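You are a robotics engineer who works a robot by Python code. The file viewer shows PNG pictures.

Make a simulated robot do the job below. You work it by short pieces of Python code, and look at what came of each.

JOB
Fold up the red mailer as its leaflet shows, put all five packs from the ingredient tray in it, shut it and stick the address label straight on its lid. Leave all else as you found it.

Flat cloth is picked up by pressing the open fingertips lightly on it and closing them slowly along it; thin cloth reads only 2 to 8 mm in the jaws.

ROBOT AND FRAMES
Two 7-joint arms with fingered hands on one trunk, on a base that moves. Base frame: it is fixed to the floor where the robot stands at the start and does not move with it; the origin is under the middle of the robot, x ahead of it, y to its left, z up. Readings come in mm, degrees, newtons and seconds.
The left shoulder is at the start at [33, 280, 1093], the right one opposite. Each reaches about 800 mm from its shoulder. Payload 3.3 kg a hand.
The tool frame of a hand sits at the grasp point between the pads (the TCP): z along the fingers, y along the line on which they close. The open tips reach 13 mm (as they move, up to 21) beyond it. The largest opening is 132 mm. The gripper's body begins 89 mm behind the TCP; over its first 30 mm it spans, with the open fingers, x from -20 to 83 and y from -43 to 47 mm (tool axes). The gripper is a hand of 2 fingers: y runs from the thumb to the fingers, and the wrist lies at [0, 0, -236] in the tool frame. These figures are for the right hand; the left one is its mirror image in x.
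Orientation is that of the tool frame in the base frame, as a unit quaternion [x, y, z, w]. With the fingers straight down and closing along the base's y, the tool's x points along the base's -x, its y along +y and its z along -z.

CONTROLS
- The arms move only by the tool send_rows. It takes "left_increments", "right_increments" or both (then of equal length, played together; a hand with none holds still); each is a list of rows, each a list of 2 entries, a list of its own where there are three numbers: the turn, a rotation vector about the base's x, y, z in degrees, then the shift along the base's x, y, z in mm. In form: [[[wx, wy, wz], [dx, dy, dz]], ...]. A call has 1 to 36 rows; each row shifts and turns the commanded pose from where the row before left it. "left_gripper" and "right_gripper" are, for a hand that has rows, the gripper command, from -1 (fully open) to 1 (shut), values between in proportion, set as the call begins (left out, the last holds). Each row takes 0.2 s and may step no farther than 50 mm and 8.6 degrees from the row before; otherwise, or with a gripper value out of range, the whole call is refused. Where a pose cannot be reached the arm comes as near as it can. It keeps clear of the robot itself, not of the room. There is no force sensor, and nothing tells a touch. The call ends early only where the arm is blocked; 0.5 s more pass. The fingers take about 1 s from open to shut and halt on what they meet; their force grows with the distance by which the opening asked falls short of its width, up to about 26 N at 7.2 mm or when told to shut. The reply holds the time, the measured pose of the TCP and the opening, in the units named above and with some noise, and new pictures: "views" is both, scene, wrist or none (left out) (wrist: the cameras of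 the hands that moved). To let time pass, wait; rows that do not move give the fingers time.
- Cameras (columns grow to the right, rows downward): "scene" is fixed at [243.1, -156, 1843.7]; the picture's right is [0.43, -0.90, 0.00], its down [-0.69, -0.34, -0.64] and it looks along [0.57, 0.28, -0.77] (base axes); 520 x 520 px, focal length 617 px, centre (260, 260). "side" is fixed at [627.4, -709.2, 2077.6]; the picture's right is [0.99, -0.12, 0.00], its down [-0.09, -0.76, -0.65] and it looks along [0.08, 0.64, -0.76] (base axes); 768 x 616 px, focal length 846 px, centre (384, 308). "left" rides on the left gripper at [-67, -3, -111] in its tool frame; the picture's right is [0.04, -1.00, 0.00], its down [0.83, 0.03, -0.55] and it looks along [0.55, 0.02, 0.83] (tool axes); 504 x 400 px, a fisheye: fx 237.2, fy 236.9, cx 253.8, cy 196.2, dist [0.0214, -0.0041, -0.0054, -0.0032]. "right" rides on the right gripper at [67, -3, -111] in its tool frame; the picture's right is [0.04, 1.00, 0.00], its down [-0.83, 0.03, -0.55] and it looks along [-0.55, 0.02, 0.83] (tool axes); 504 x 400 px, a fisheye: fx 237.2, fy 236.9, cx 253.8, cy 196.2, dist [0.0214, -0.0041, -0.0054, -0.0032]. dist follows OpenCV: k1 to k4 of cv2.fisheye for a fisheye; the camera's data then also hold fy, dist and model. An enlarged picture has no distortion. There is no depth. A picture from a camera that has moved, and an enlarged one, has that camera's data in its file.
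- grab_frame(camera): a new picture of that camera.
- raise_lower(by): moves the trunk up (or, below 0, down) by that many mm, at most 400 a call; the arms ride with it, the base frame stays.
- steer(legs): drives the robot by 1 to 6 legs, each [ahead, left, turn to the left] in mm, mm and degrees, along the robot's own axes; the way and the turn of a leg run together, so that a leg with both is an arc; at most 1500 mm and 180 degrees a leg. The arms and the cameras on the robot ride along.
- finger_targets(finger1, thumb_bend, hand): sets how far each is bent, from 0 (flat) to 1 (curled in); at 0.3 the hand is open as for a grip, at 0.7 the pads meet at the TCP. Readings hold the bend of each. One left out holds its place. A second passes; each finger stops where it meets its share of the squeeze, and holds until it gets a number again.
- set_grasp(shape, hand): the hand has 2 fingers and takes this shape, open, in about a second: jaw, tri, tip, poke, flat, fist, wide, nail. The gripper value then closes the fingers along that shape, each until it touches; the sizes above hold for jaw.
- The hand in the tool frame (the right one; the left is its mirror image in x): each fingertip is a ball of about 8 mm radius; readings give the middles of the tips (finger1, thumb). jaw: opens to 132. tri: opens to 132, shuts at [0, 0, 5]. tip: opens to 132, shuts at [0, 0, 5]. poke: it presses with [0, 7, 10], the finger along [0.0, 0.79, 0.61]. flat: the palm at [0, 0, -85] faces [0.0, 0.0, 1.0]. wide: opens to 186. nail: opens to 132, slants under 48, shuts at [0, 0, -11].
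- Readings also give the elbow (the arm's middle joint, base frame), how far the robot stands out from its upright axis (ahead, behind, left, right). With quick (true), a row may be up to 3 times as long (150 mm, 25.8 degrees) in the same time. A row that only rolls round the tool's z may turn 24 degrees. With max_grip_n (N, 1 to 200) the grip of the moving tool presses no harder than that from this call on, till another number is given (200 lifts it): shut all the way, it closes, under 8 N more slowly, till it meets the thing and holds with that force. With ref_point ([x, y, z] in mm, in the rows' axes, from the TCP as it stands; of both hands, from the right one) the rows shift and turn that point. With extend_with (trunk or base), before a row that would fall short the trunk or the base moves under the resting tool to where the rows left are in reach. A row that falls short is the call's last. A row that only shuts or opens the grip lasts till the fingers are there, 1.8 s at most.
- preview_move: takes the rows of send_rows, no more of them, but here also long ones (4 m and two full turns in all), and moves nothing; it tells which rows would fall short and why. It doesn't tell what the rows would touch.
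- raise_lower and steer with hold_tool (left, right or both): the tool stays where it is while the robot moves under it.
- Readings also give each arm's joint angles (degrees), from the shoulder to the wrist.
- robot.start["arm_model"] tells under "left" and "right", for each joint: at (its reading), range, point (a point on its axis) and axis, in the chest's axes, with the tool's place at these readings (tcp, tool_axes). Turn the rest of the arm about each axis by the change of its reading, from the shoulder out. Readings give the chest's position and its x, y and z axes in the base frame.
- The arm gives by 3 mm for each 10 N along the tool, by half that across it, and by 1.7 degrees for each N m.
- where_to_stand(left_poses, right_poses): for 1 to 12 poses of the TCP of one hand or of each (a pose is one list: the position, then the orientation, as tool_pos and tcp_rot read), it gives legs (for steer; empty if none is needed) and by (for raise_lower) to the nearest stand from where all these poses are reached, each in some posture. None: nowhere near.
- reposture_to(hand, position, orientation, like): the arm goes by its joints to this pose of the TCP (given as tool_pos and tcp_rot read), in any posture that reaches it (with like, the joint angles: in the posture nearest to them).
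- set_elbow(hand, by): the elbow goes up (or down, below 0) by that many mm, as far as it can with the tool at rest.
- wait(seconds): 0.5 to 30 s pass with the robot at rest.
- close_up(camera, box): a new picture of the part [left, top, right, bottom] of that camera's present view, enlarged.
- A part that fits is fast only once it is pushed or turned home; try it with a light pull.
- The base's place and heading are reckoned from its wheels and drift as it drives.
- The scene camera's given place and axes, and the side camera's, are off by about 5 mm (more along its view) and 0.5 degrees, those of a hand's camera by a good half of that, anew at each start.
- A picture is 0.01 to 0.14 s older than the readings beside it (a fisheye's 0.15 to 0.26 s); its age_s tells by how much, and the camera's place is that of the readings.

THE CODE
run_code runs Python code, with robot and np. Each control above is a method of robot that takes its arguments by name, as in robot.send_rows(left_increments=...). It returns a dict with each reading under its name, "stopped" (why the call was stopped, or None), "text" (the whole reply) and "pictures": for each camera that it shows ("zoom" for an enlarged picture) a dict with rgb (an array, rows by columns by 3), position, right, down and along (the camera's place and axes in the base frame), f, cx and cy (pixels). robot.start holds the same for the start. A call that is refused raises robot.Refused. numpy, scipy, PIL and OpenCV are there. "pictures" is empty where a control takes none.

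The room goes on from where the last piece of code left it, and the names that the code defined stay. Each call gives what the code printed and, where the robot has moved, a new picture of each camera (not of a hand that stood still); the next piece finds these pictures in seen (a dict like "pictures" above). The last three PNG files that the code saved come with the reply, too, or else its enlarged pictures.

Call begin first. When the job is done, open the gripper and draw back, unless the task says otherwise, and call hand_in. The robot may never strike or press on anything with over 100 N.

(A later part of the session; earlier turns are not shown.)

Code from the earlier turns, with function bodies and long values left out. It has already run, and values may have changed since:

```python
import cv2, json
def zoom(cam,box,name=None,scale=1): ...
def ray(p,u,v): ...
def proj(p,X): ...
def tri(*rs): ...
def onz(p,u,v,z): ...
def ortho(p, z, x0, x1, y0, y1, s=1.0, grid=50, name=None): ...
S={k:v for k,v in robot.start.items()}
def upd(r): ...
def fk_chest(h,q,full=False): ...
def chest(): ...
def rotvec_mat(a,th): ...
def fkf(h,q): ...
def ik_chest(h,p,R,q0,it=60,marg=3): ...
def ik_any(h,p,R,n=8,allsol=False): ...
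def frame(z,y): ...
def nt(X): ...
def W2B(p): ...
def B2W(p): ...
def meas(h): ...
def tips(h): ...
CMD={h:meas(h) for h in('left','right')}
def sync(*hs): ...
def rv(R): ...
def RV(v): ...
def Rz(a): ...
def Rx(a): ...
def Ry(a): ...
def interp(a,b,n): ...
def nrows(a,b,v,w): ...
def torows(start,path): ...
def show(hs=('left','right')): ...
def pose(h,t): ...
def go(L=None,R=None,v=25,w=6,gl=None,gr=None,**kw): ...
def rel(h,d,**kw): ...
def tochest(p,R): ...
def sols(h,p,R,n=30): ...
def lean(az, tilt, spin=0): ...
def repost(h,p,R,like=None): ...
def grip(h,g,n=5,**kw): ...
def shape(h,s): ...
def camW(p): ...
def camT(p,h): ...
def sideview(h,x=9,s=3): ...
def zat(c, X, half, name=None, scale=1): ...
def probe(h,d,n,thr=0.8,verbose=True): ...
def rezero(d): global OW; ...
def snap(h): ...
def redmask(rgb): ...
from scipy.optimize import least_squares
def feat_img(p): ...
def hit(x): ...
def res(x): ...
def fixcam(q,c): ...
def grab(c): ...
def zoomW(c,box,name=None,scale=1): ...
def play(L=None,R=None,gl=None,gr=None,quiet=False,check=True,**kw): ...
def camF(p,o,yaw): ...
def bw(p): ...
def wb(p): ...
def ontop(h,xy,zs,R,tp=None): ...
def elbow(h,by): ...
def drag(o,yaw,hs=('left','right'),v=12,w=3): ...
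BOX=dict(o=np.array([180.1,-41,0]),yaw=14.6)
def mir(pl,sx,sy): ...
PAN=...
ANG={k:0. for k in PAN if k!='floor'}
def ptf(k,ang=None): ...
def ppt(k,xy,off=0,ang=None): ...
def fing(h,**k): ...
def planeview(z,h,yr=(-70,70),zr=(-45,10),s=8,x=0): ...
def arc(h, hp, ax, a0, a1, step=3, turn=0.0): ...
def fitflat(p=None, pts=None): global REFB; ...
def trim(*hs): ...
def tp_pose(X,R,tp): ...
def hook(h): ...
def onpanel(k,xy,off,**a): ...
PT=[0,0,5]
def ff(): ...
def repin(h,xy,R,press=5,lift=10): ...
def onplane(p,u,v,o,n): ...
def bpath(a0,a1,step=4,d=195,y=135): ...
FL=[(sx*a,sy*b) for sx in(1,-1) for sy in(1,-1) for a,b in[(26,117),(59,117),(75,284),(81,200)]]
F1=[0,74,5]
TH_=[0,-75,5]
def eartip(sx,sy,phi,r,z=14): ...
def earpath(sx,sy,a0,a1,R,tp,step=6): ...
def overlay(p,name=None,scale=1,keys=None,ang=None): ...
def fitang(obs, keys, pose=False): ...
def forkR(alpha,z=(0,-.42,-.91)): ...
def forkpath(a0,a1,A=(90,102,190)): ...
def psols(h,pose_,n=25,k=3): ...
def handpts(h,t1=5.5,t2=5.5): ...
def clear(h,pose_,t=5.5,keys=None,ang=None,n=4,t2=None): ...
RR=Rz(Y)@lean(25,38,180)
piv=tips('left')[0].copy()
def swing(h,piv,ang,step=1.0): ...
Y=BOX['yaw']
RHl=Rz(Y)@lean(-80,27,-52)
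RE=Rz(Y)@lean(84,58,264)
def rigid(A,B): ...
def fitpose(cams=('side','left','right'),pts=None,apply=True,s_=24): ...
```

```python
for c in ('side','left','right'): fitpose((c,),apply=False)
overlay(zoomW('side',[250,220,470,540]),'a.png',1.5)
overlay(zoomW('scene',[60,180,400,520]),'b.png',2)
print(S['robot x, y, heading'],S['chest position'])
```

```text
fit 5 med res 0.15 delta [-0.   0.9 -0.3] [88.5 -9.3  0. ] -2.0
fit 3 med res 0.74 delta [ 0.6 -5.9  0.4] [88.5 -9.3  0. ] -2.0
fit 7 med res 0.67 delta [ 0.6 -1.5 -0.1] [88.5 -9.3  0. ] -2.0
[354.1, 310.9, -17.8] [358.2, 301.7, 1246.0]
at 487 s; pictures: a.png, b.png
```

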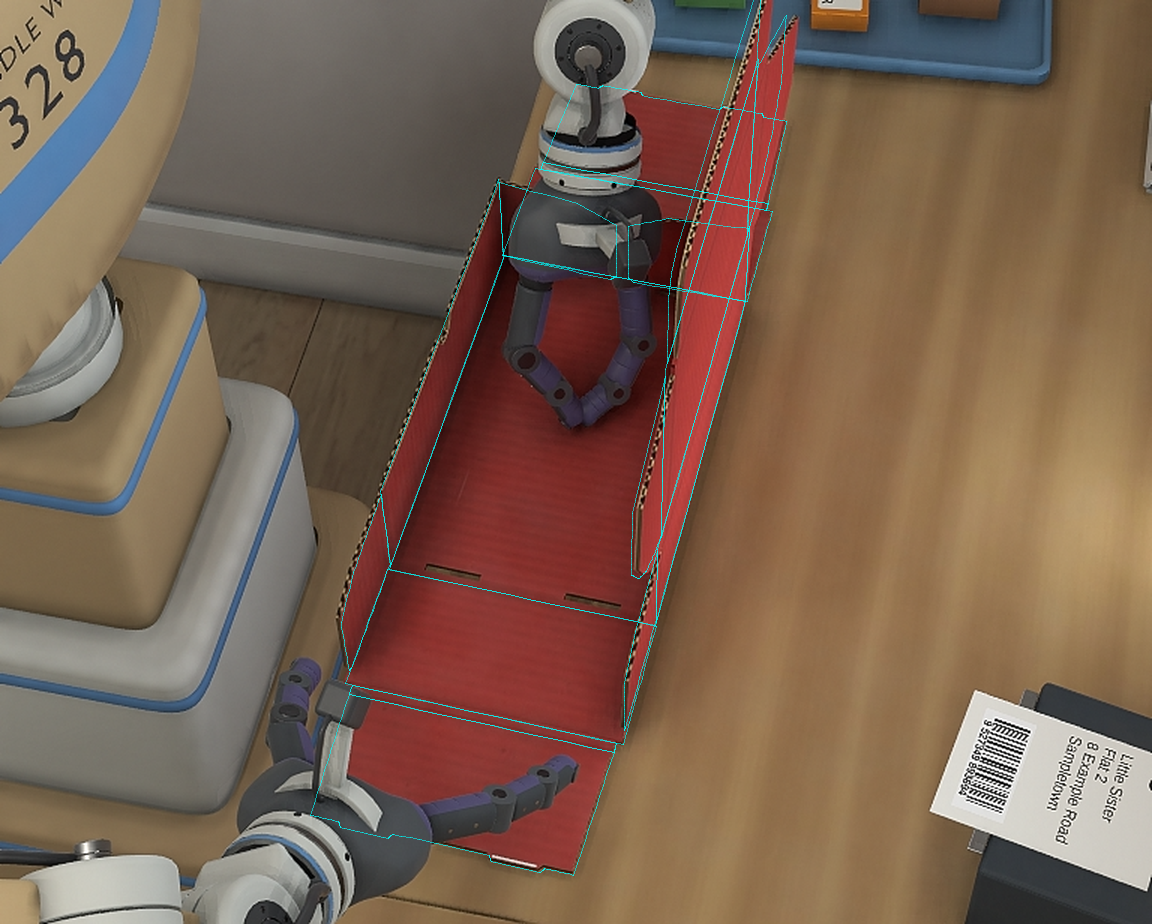

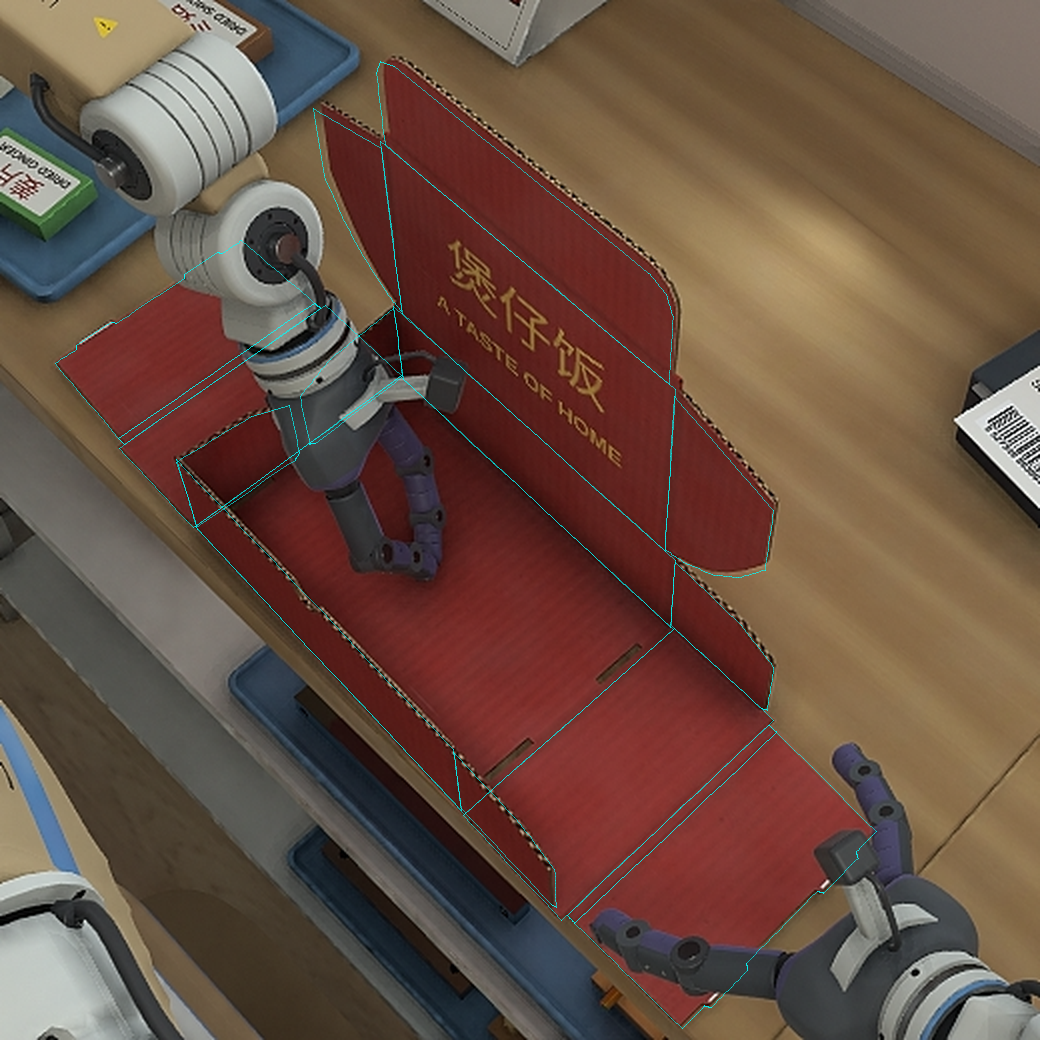

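```python
Y=BOX['yaw']; ANG.update(lid=-1.5)
RE=Rz(Y)@lean(90,58,270)
print(clear('right',tp_pose(eartip(-1,-1,-6,62),RE,F1),75),clear('right',tp_pose(eartip(1,-1,-6,62),Rz(Y)@lean(76,58,256),TH_),75))
go(R=tp_pose(bw([-97,-232,20]),RE,F1)); trim('right')
go(R=tp_pose(eartip(-1,-1,-7,62),RE,F1),v=10); print(wb(tips('right')))
play(R=earpath(-1,-1,-7,60,RE,F1,step=4)); print(wb(tips('right')))
ANG.update(eFR=60); overlay(grab('right'),'a.png',2)
```

```text
[(4.3, 'eFR', 'f10'), (9.3, 'sR', 'f1tip'), (17.9, 'pR', 'f10'), (20.6, 'iR', 'f10')] [(2.0, 'eBR', 'th0'), (10.0, 'sR', 'thtip'), (17.1, 'pR', 'th0'), (19.3, 'iR', 'th0')]
right p [ -88.9 -238.6   22.5] err [ 1.9  0.7 -0.1] rot [ 0.2  0.1 -0.1] w 130.6 tips [ -14.3 -236.5   19.8 -163.1 -233.1   20.5] q [  2  85 -50 121 -24  26 114]
right p [ -88.8 -189.2   17.3] err [-0.8 -0.4  0.7] rot [0.1 0.  0. ] w 130.6 tips [ -14.2 -186.9   14.6 -163.1 -183.9   15.3] q [  4  77 -50 125 -28  15 116]
[[ -96.3 -181.1   14.6]
 [-245.2 -183.4   15.3]]
right p [ -26.1 -168.5   16.2] err [-1.6 -0.8 -0.4] rot [ 0.1  0.1 -0.1] w 130.6 tips [  49.2 -167.6   12.9 -100.3 -163.    14.3] q [ 16  66 -48 117 -41  14 121]
[[ -33.6 -159.6   12.9]
 [-183.2 -160.3   14.3]]
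at 494 s; pictures: scene, right, side, a.png
```

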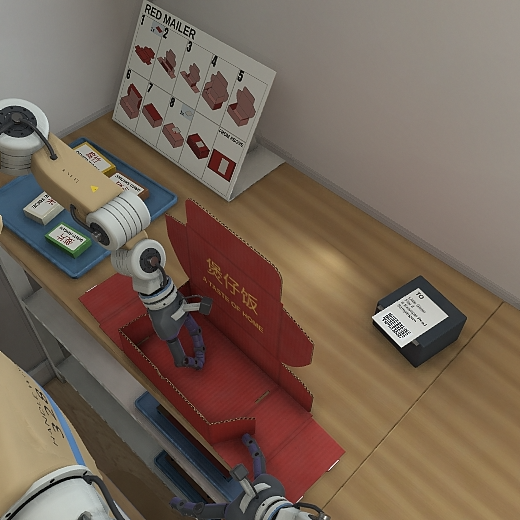

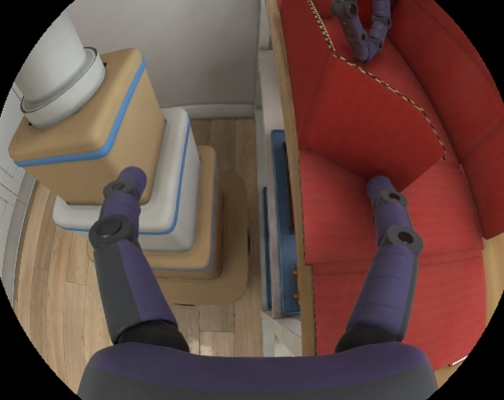

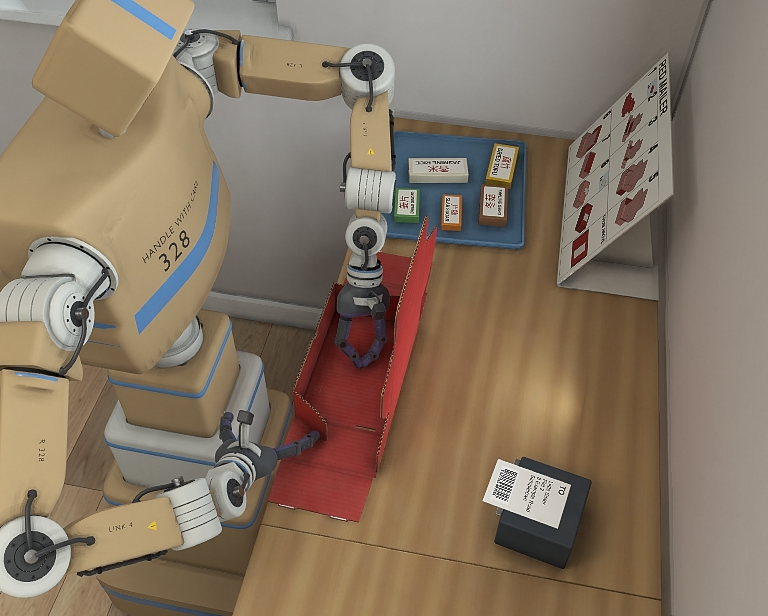

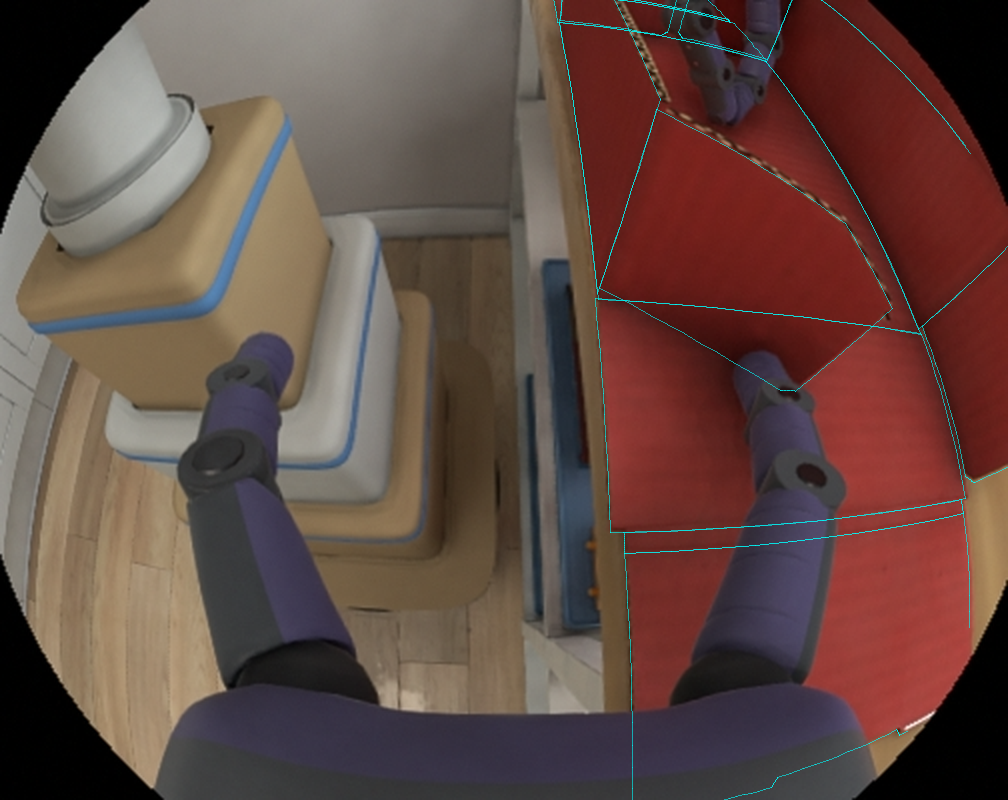

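```python
play(R=earpath(-1,-1,60,134,RE,F1)); print(wb(tips('right'))); upd(robot.wait(seconds=1))
play(R=earpath(-1,-1,134,70,RE,F1)); ANG.update(eFR=92); overlay(grab('right'),'a.png',2)
go(R=tp_pose(bw([-28,-232,22]),RE,F1),quiet=True)
RE2=Rz(Y)@lean(72,58,252)
pp=tp_pose(bw([88,-228,20]),RE2,TH_); print('f1',pp[0]+pp[1]@F1)
go(R=pp,v=35); trim('right')
go(R=tp_pose(eartip(1,-1,-8,62),RE2,TH_),v=10); print(wb(tips('right')))
```

```text
right p [ -26.6 -101.5   17.4] err [-3.4 -2.   0.8] rot [ 0.1  0.  -0.5] w 130.7 tips [  48.7 -101.1   14.2 -100.8  -95.5   15.4] q [ 20  54 -50 120 -43   2 126]
[[ -36.5  -93.1   14.2]
 [-186.1  -92.9   15.4]]
right p [ -21.6 -159.9   18.1] err [-2.4 -0.9  1.5] rot [ 0.1  0.1 -0.1] w 130.7 tips [  51.7 -157.8   14.6  -95.9 -154.4   16.2] q [ 17  64 -47 117 -42  13 122]
f1 [ 308.3 -291.3   20. ]
right p [ 237.9 -270.7   22.7] err [ 0.5 -0.7  0.1] rot [0.5 0.  0.4] w 130.7 tips [ 308.4 -290.7   19.2  168.7 -243.1   20.9] q [ 60  40 -64  41 -61  38 105]
right p [ 245.  -222.3   15.9] err [-3.   1.1 -0.7] rot [0.3 0.  0.2] w 130.7 tips [ 315.5 -242.6   12.4  176.  -194.5   14. ] q [ 55  37 -56  48 -59  29 110]
[[ 235.1 -225.2   12.4]
 [  94.  -182.    14. ]]
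at 507 s; pictures: scene, right, side, a.png
```

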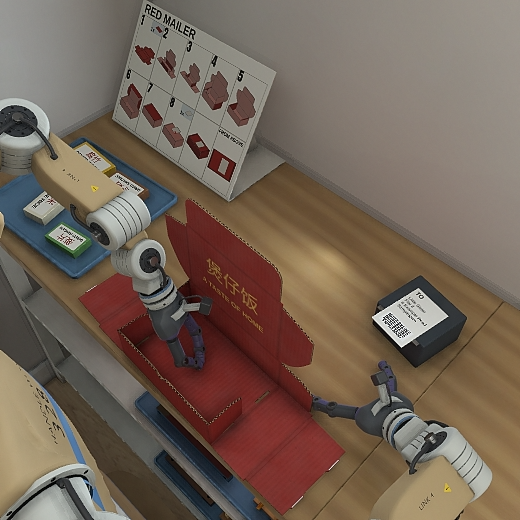

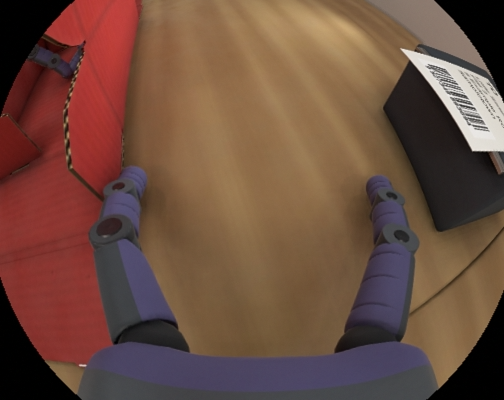

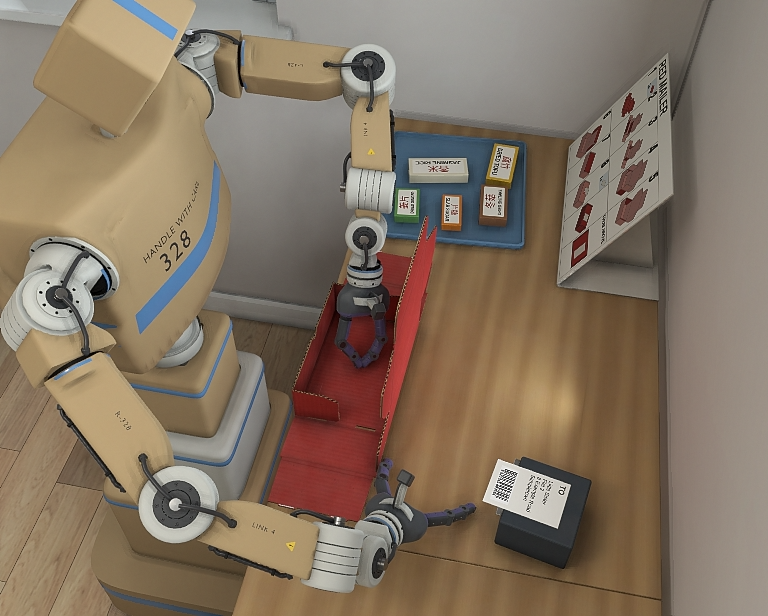

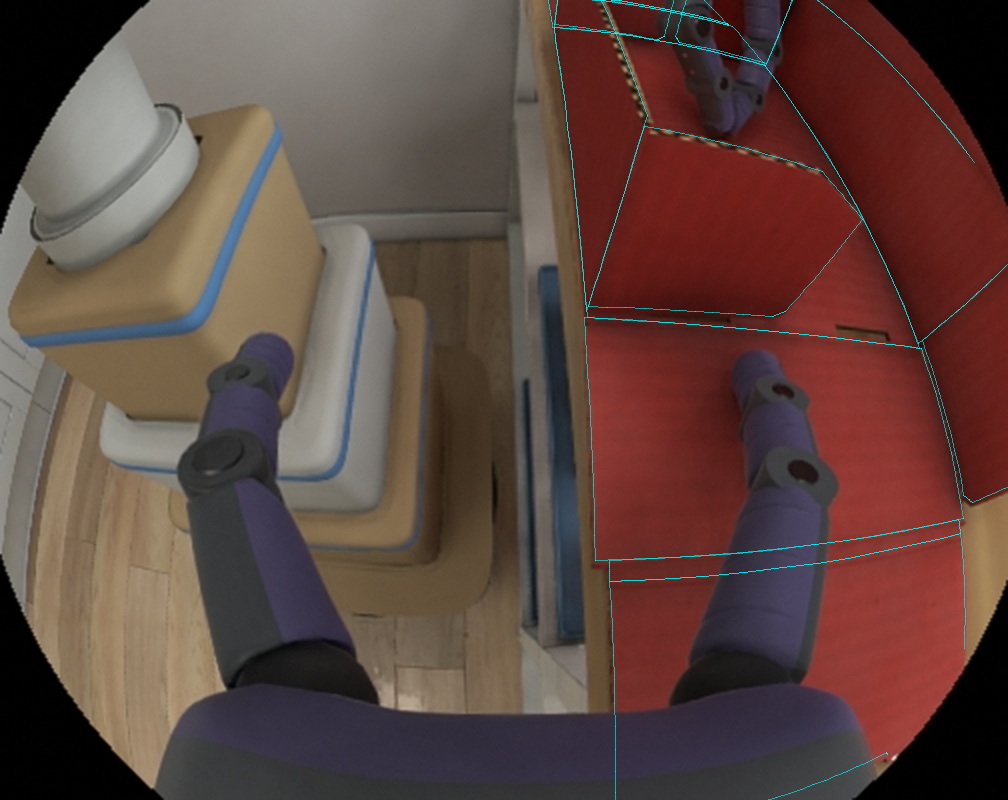

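```python
def epath(a0,a1,step=5):
    out=[]
    for a in np.linspace(a0,a1,int(abs(a1-a0)/step)+2):
        az=np.interp(a,[0,70],[72,92]); out.append(tp_pose(eartip(1,-1,a,np.interp(a,[20,90,135],[62,56,54])),Rz(Y)@lean(az,58,180+az),TH_))
    return out
pth=epath(-8,134)
for p in pth[::5]+pth[-1:]: print(clear('right',p,75,keys=['fR','lid','B','eFR'],n=2))
play(R=pth); print(wb(tips('right'))); upd(robot.wait(seconds=1))
play(R=epath(134,70)); go(R=tp_pose(bw([28,-205,30]),RE,TH_))
ANG.update(eBR=92); overlay(grab('right'),'a.png',2)
```

```text
[(53.5, 'B', 'thtip'), (77.8, 'fR', 'th0')]
[(53.7, 'B', 'thtip'), (72.2, 'fR', 'cam')]
[(49.7, 'fR', 'cam'), (52.2, 'B', 'thtip')]
[(21.9, 'fR', 'cam'), (40.0, 'eFR', 'thtip')]
[(0.6, 'fR', 'cam'), (20.8, 'eFR', 'thtip')]
[(-0.8, 'fR', 'cam'), (20.7, 'eFR', 'th0')]
[(7.8, 'fR', 'cam'), (20.7, 'B', 'th2')]
right p [ 191.6 -104.9   17.1] err [-3.1 -0.3  0.5] rot [-0.1 -0.1  0.2] w 131.4 tips [ 264.8  -99.9   13.9  116.4 -101.9   14.5] q [ 61  26 -68  49 -62  31 106]
[[179.4 -84.3  13.9]
 [ 31.2 -91.6  14.5]]
right p [ 183.7 -164.4   17.5] err [-2.9 -0.7  0.9] rot [-0.1 -0.2  0. ] w 131.7 tips [ 256.9 -159.6   14.4  108.  -159.9   14.5] q [ 62  32 -70  47 -66  37 100]
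right p [ 179.5 -223.2   34. ] err [-4.5 -1.2  1.4] rot [-0.1 -0.1  0.2] w 131.7 tips [ 252.8 -220.8   30.8  104.  -216.3   31.1] q [ 64  38 -72  46 -70  42  96]
at 519 s; pictures: scene, right, side, a.png
```

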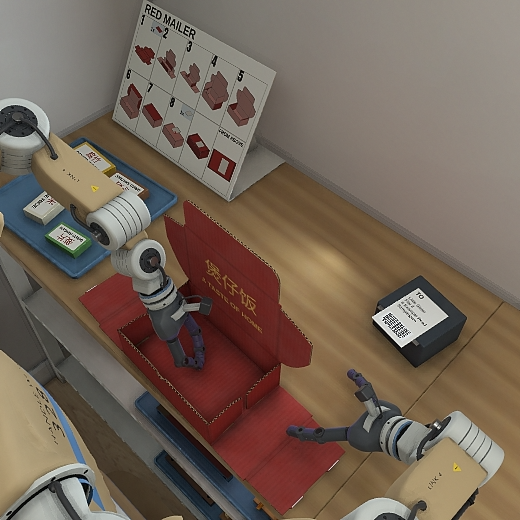

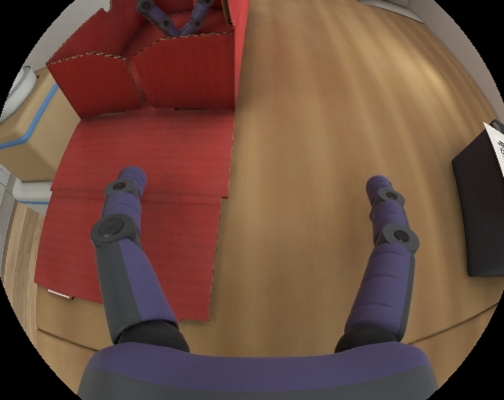

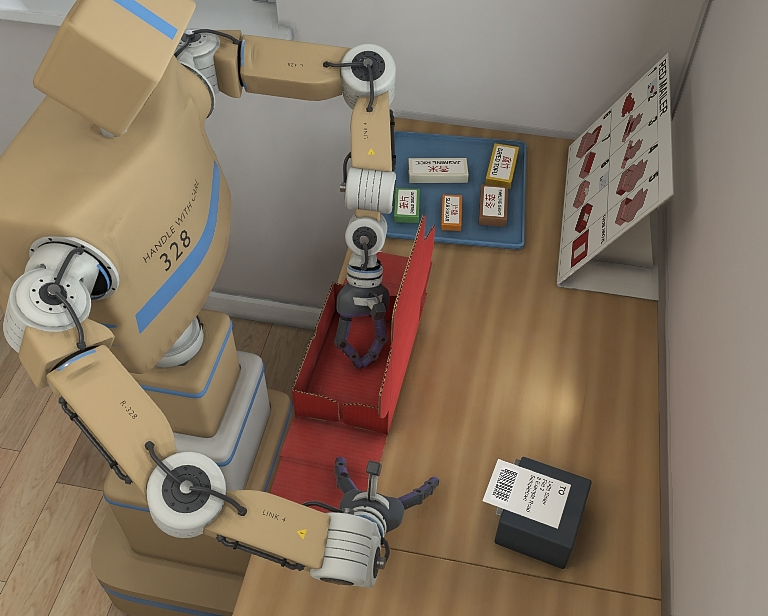

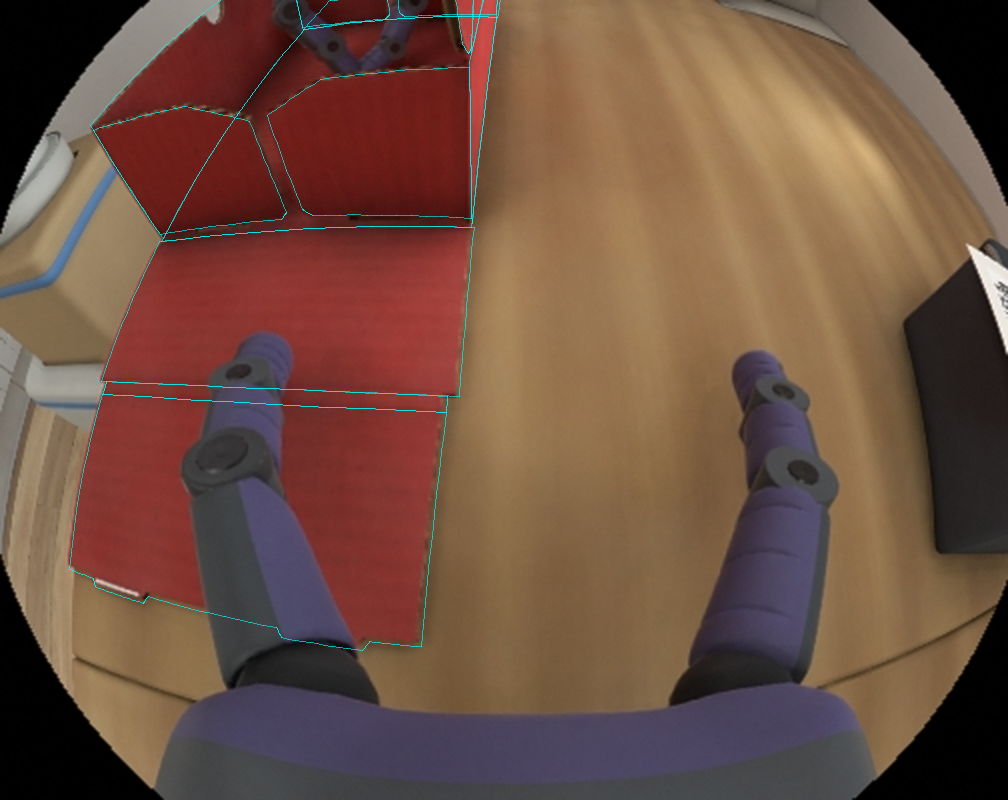

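```python
rel('left',[0,0,3.5])
RE2=Rz(Y)@lean(70,52,250)
go(R=tp_pose(bw([88,-255,25]),RE2,TH_)); trim('right')
go(R=tp_pose(bw([87,-255,6]),RE2,TH_),v=4)
piv=bw([0,0,0])
play(R=swing('right',piv,-7,step=0.7))
BOX['yaw']-=5.5
go(R=CMD['right'][0]+[5,0,30],quiet=True)
rel('left',[0,0,-4])
fitpose(('side','right'));fitpose(('side','right'))
print(bw([-74,-284,0]),bw([-76,-230,0]))
```

```text
left p [90.7 -2.8 16.7] err [ 0.3 -0.8  3.3] rot [-0.  -0.3  0.3] w 0.0 tips [94.9 -2.6 12.4 86.6 -6.9 14.3] q [  91   11 -115   97  -38   -3 -154]
right p [ 232.5 -300.8   28.2] err [-2.9 -1.8  0.1] rot [-0.1  0.2  0.1] w 131.7 tips [ 302.1 -324.1   24.3  163.9 -268.7   25.1] q [ 59  45 -58  49 -65  28 108]
right p [ 235.4 -298.2   10.1] err [0.9 0.7 1. ] rot [-0.  -0.1  0.1] w 131.7 tips [ 304.9 -321.5    6.4  166.7 -266.     6.7] q [ 60  43 -63  45 -61  31 108]
right p [ 197.3 -312.5    9.6] err [-0.7  2.1  0.5] rot [0.  0.2 0.1] w 131.7 tips [ 263.9 -345.1    6.2  133.1 -272.2    6.5] q [ 40  55 -45  72 -54  20 122]
left p [89.2 -3.  15.3] err [-1.2 -0.9  5.9] rot [ 0.  -0.2  0.3] w 0.0 tips [93.4 -2.8 11.  85.1 -7.1 12.9] q [  91   11 -115   97  -38   -2 -154]
fit 4 med res 0.64 delta [-6.6  1.6  0.3] [82.2 -6.8  0. ] -7.3
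fit 4 med res 0.6 delta [-0.1  0.1 -0. ] [82.1 -6.7  0. ] -7.3
[ -27.4 -279.     0. ] [ -22.5 -225.2    0. ]
at 526 s; pictures: scene, right, side, 770_zoom.png, 774_zoom.png
```

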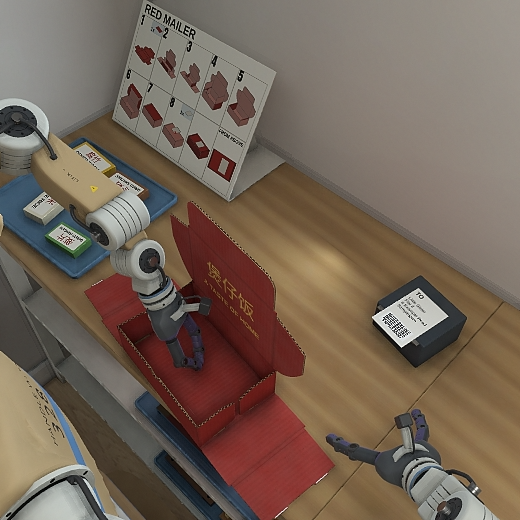

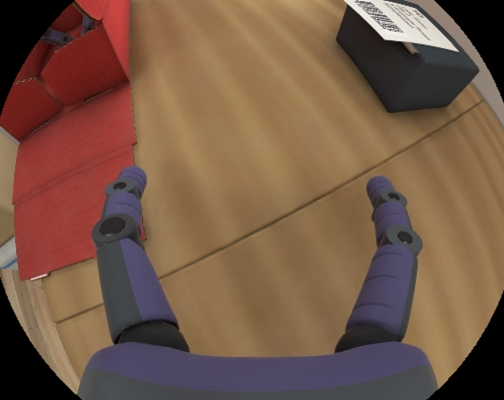

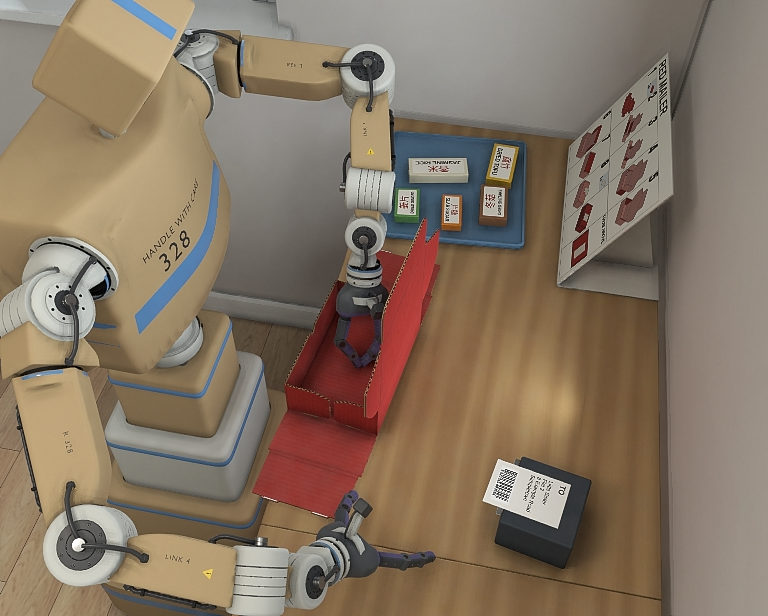

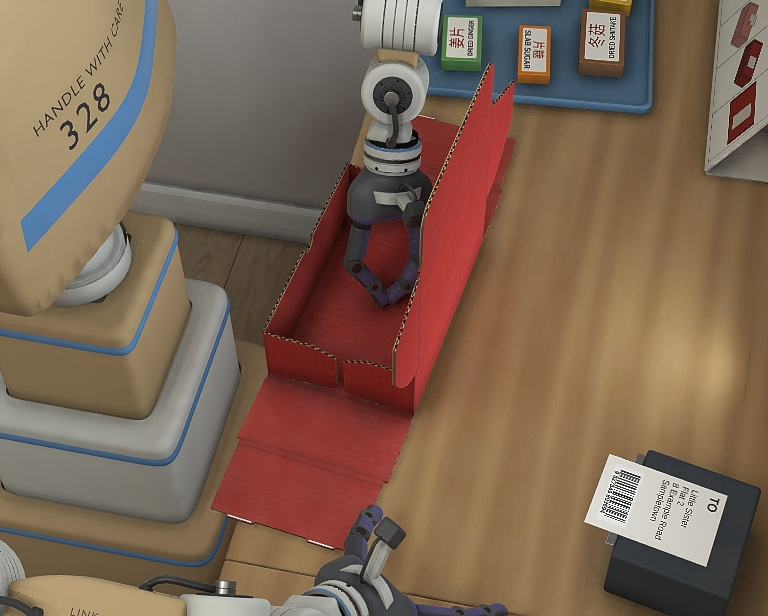

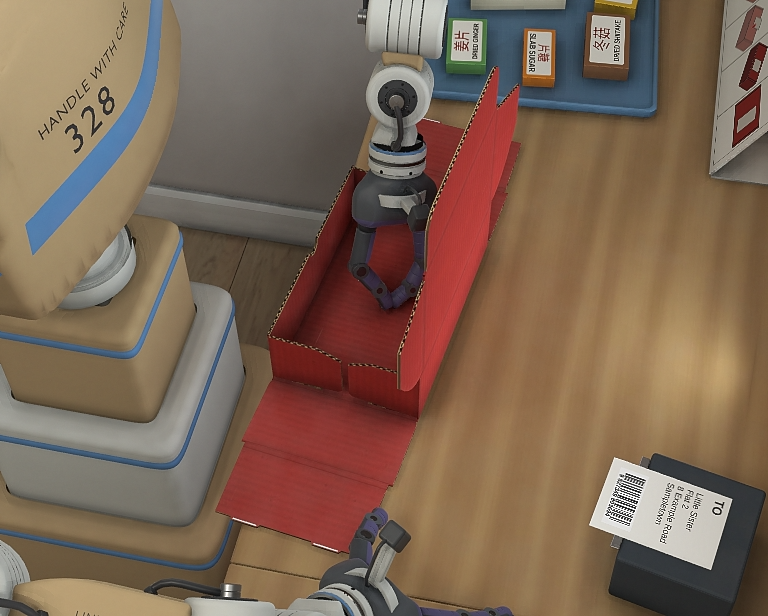

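```python
Y=BOX['yaw']
RS=Rz(Y)@lean(90,64,270)
go(R=tp_pose(bw([60,-330,60]),RS,F1),quiet=True)
go(R=tp_pose(bw([-66,-312,30]),RS,F1),v=30); trim('right')
go(R=tp_pose(bw([-66,-305,-20]),RS,F1),v=12,quiet=True)
go(R=tp_pose(bw([-65,-266,-22]),RS,F1),v=10); print(tips('right'))
def spath(sy,a0,a1,R,tp,x=None,r=264,step=4):
    k='R' if sy<0 else 'L'
    return [tp_pose(onpanel('i'+k,(np.interp(a,[8,35],[-65,-10]) if x is None else x,sy*r),-9,**{'s'+k:a,'p'+k:0,'i'+k:0}),R,tp) for a in np.linspace(a0,a1,int(abs(a1-a0)/step)+2)]
play(R=spath(-1,-5,50,RS,F1,step=3))
ANG['sR']=50; overlay(grab('right'),'a.png',2); overlay(zoomW('scene',[60,180,400,520]),'b.png',2)
```

```text
right p [ -94.3 -299.7   32.6] err [2.6 3.2 0.4] rot [ 0.1  0.2 -0.1] w 131.7 tips [ -20.3 -305.    29.9 -167.3 -284.8   30.7] q [-19  94 -44 112  -4  44 116]
right p [ -93.  -261.2  -20.4] err [-2.9 -3.9 -0.6] rot [0.  0.3 0.1] w 131.7 tips [ -19.  -266.3  -23.2 -166.1 -246.6  -22.2] q [ -9  78 -46 107 -19  37 108]
[[ -19.  -266.3  -23.2]
 [-166.1 -246.6  -22.2]]
right p [ -31.8 -222.6  105.2] err [-2.  -3.2  0.1] rot [-0.1  0.4 -0.1] w 131.7 tips [  42.6 -227.3  102.9 -104.9 -207.8  103.5] q [ -1  90 -35 127 -19  30 132]
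at 538 s; pictures: scene, right, side, a.png, b.png
```

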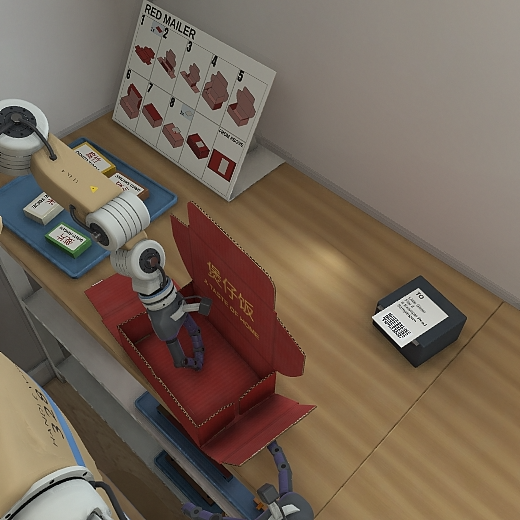

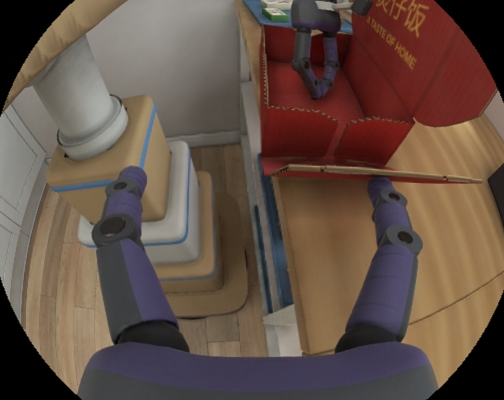

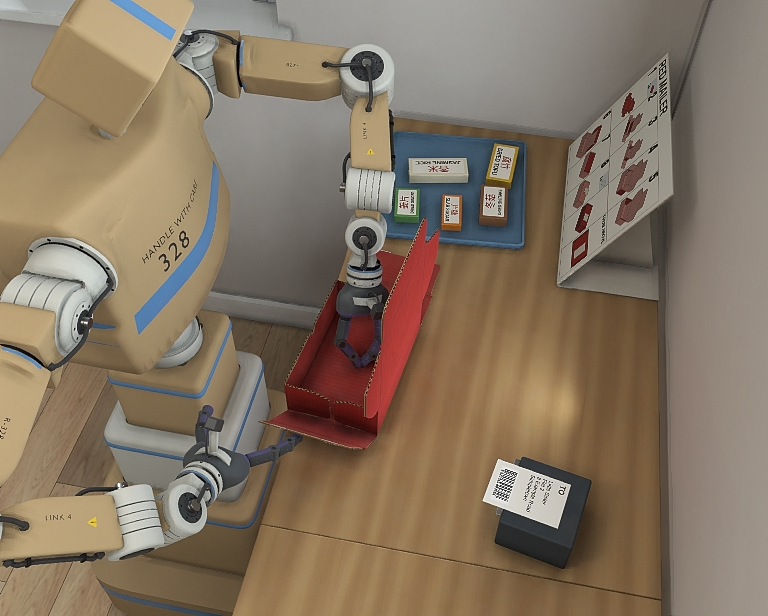

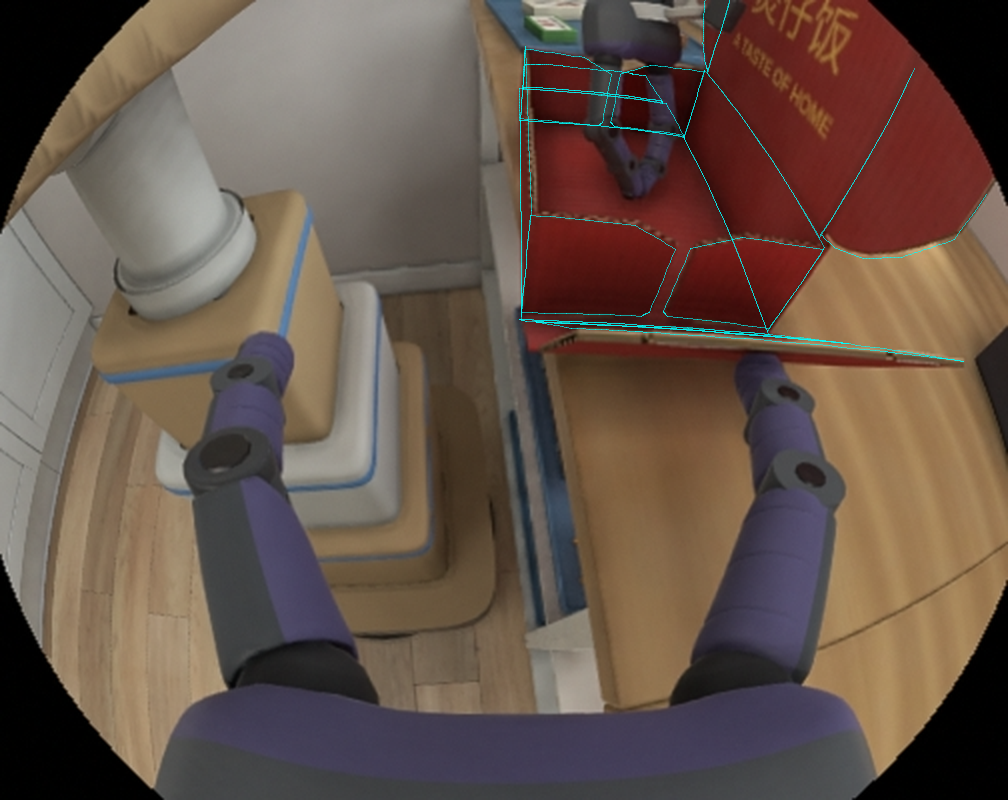

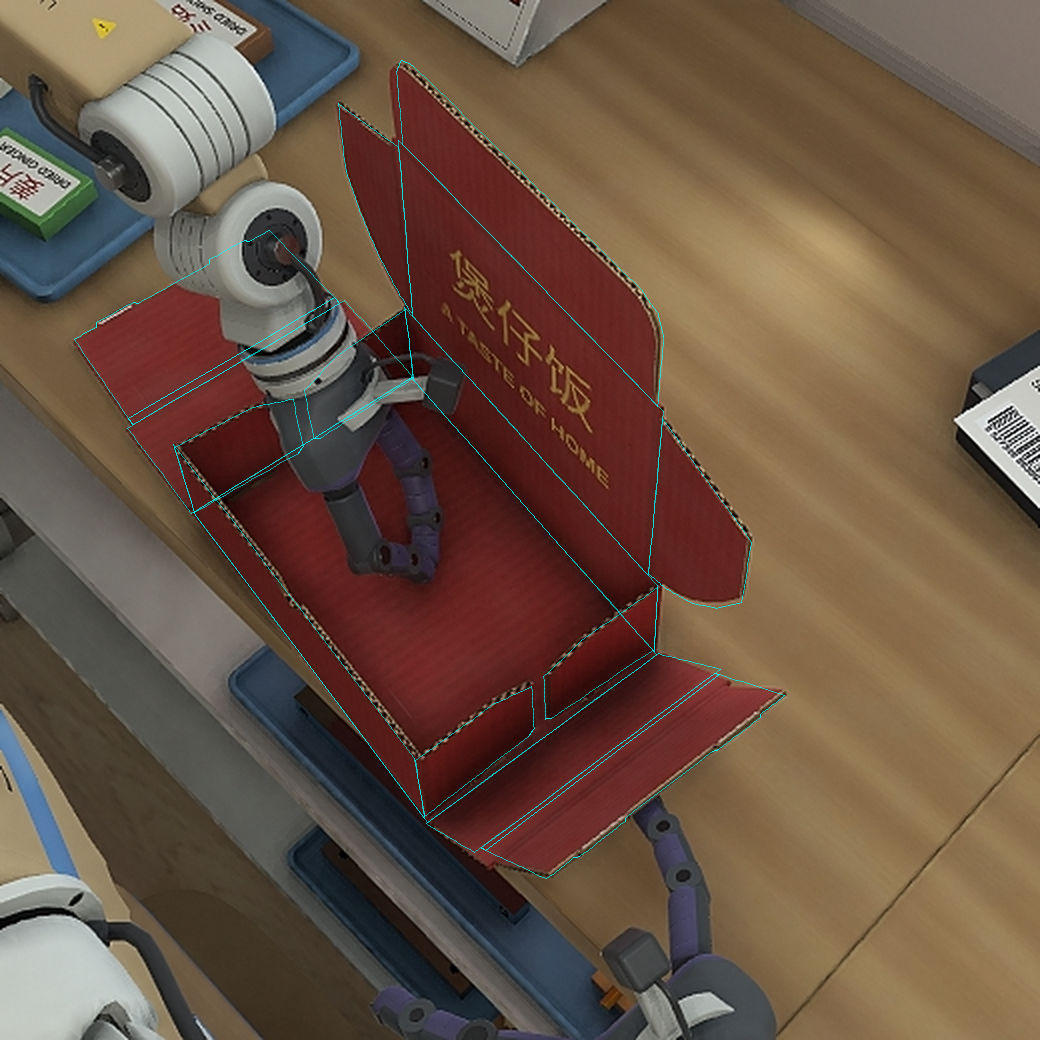

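```python
def itip(sy,x,r,th,be,off=-9):
    k='R' if sy<0 else 'L'
    return onpanel('i'+k,(x,sy*(208+r)),off,**{'s'+k:th,'p'+k:be/2,'i'+k:be/2})
path=[tp_pose(itip(-1,np.interp(a,[50,75],[-10,20]),56,a,0),RS,F1) for a in np.arange(53,91,3.7)]
path+=[tp_pose(itip(-1,20,56,90,b),RS,F1) for b in np.arange(5,31,5)]
play(R=path); print(wb(tips('right')))
ANG.update(sR=90,pR=15,iR=15); overlay(grab('right'),'a.png',2); overlay(zoomW('scene',[60,180,400,520]),'b.png',2)
```

```text
right p [  14.  -109.   140.9] err [-1.1 -3.8  0.3] rot [ 0.1  0.3 -0.2] w 131.2 tips [  88.3 -114.7  139.   -59.   -94.1  139.1] q [ 25  60 -34 132 -47   7 148]
[[  19.8 -106.3  139. ]
 [-128.9 -104.6  139.1]]
at 542 s; pictures: scene, right, side, a.png, b.png
```

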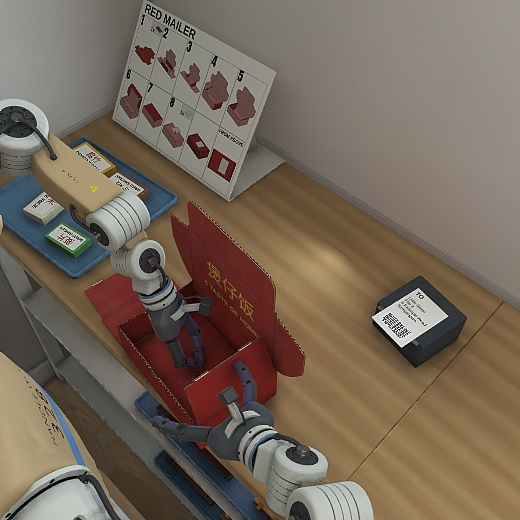

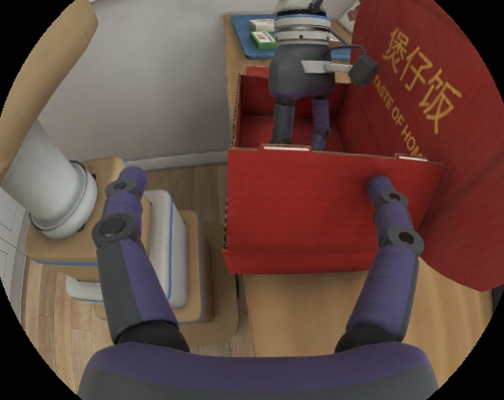

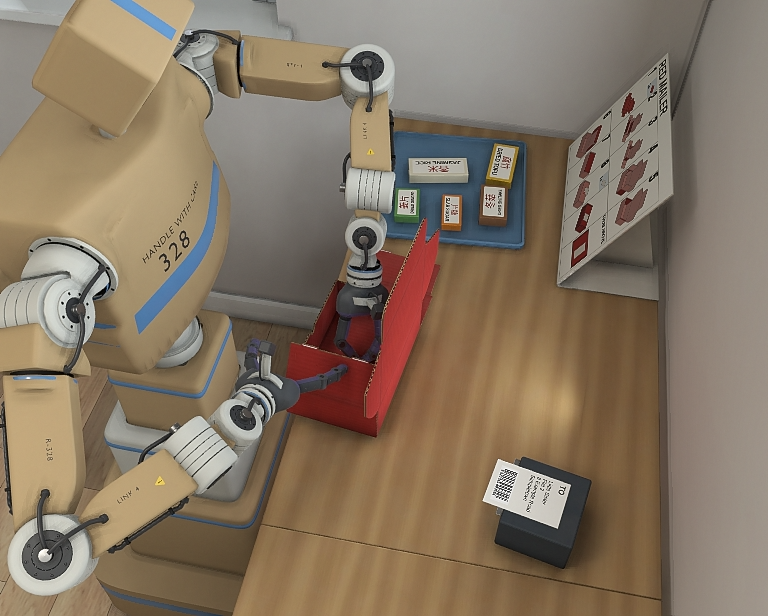

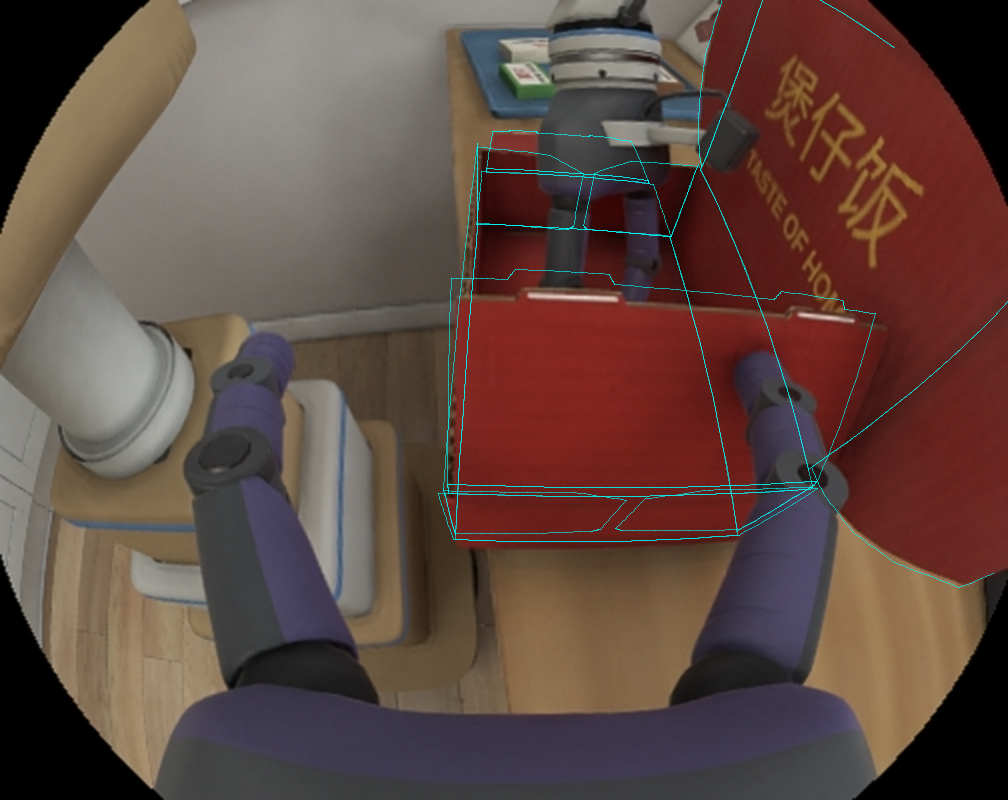

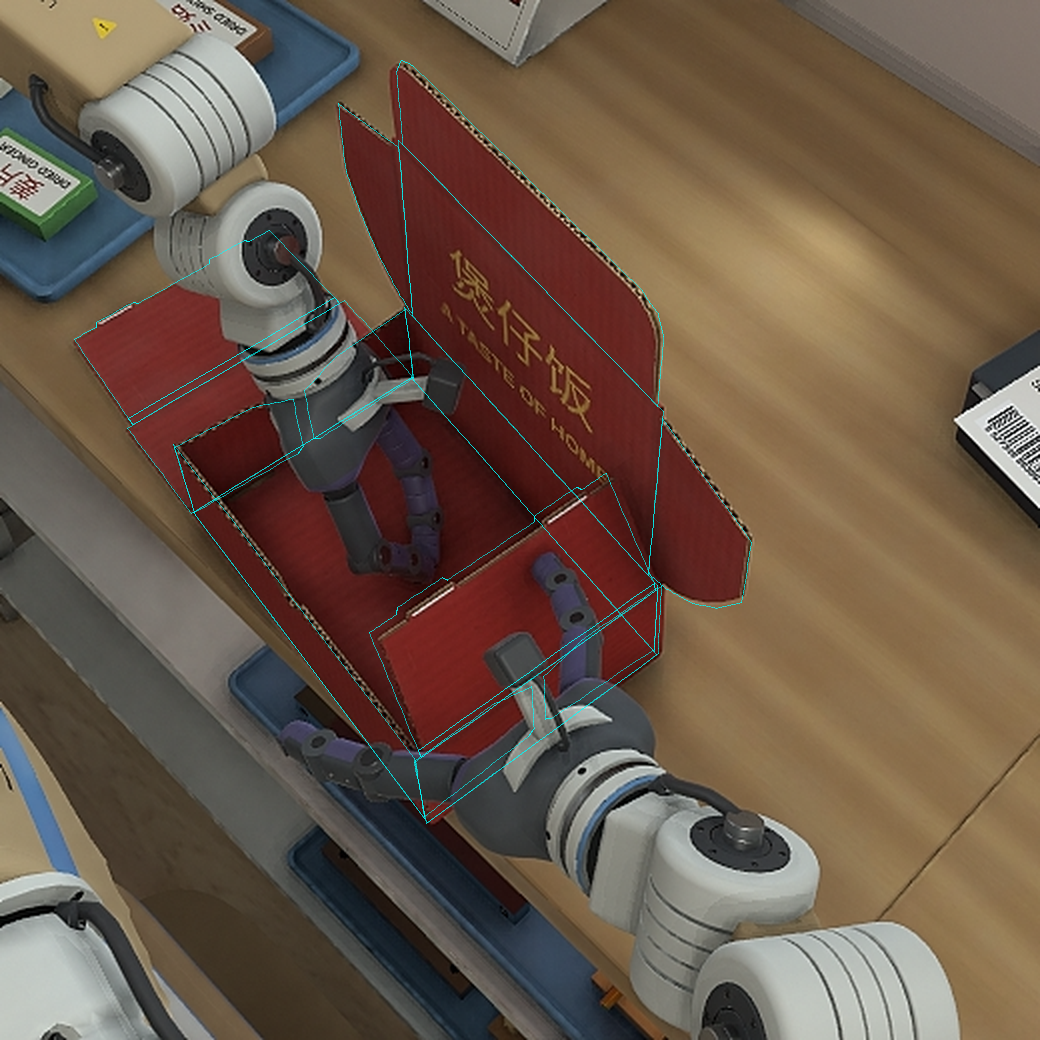

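```python
import inspect
print(BOX, Y, ANG)
print(PAN)
show()
zoomW('scene',[60,180,400,520],'a.png',2.5)
zoomW('side',[250,220,470,540],'b.png',3)
```

```text
{'o': array([82.1, -6.7,  0. ]), 'yaw': np.float64(-7.286477459905914)} -7.286477459905914 {'F': 90.5, 'B': 89.5, 'lid': -1.5, 'tuck': 0.0, 'eFL': 92, 'eBL': 92, 'sL': 0.0, 'pL': 0.0, 'iL': 0.0, 'fL': -3, 'eFR': 92, 'eBR': 92, 'sR': 90, 'pR': 15, 'iR': 15, 'fR': 0.0}
{'floor': (None, None, None, [(-80, -123.5), (80, -123.5), (80, 123.5), (-80, 123.5)]), 'F': ('floor', (-80, 0), (0, 1), [(-80, -121), (-157, -121), (-157, 121), (-80, 121)]), 'B': ('floor', (80, 0), (0, -1), [(80, -121), (156, -121), (156, 121), (80, 121)]), 'lid': ('B', (156, 0), (0, -1), [(156, -113), (310, -113), (310, 113), (156, 113)]), 'tuck': ('lid', (310, 0), (0, -1), [(310, -109), (365, -109), (377, -104), (382, -92), (382, 92), (377, 104), (365, 109), (310, 109)]), 'eFL': ('F', (0, 121), (1, 0), [(-83, 121), (-83, 193), (-87, 197), (-138, 197), (-151, 172), (-154, 121)]), 'eBL': ('B', (0, 121), (1, 0), [(83, 121), (83, 193), (87, 197), (138, 197), (151, 172), (154, 121)]), 'sL': ('floor', (0, 123.5), (1, 0), [(-81, 123.5), (-81, 202), (81, 202), (81, 123.5)]), 'pL': ('sL', (0, 202), (1, 0), [(-77, 202), (-77, 208), (77, 208), (77, 202)]), 'iL': ('pL', (0, 208), (1, 0), [(-77, 208), (-74, 284), (-58, 284), (-56, 287), (-29, 287), (-27, 284), (27, 284), (29, 287), (56, 287), (58, 284), (74, 284), (77, 208)]), 'fL': ('lid', (0, 113), (1, 0), [(158, 113), (162, 127), (175, 148), (195, 166), (223, 182), (280, 182), (304, 113)]), 'eFR': ('F', (0, -121), (-1, 0), [(-83, -121), (-83, -193), (-87, -197), (-138, -197), (-151, -172), (-154, -121)]), 'eBR': ('B', (0, -121), (-1, 0), [(83, -121), (83, -193), (87, -197), (138, -197), (151, -172), (154,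 -121)]), 'sR': ('floor', (0, -123.5), (-1, 0), [(-81, -123.5), (-81, -202), (81, -202), (81, -123.5)]), 'pR': ('sR', (0, -202), (-1, 0), [(-77, -202), (-77, -208), (77, -208), (77, -202)]), 'iR': ('pR', (0, -208), (-1, 0), [(-77, -208), (-74, -284), (-58, -284), (-56, -287), (-29, -287), (-27, -284), (27, -284), (29, -287), (56, -287), (58, -284), (74, -284), (77, -208)]), 'fR': ('lid', (0, -113), (-1, 0), [(158, -113), (162, -127), (175, -148), (195, -166), (223, -182), (280, -182), (304, -113)])}
left p [89.5 -3.1 15. ] err [-0.9 -1.1  5.6] rot [-0.2 -0.   0.1] w 0.0 tips [93.3 -2.9 10.6 85.4 -7.2 12.6] q [  91   11 -115   97  -38   -2 -154]
right p [  14.  -109.   140.9] err [-1.1 -3.8  0.3] rot [ 0.1  0.3 -0.2] w 131.2 tips [  88.3 -114.7  139.   -59.   -94.1  139.1] q [ 25  60 -34 132 -47   7 148]
at 542 s; pictures: a.png
```

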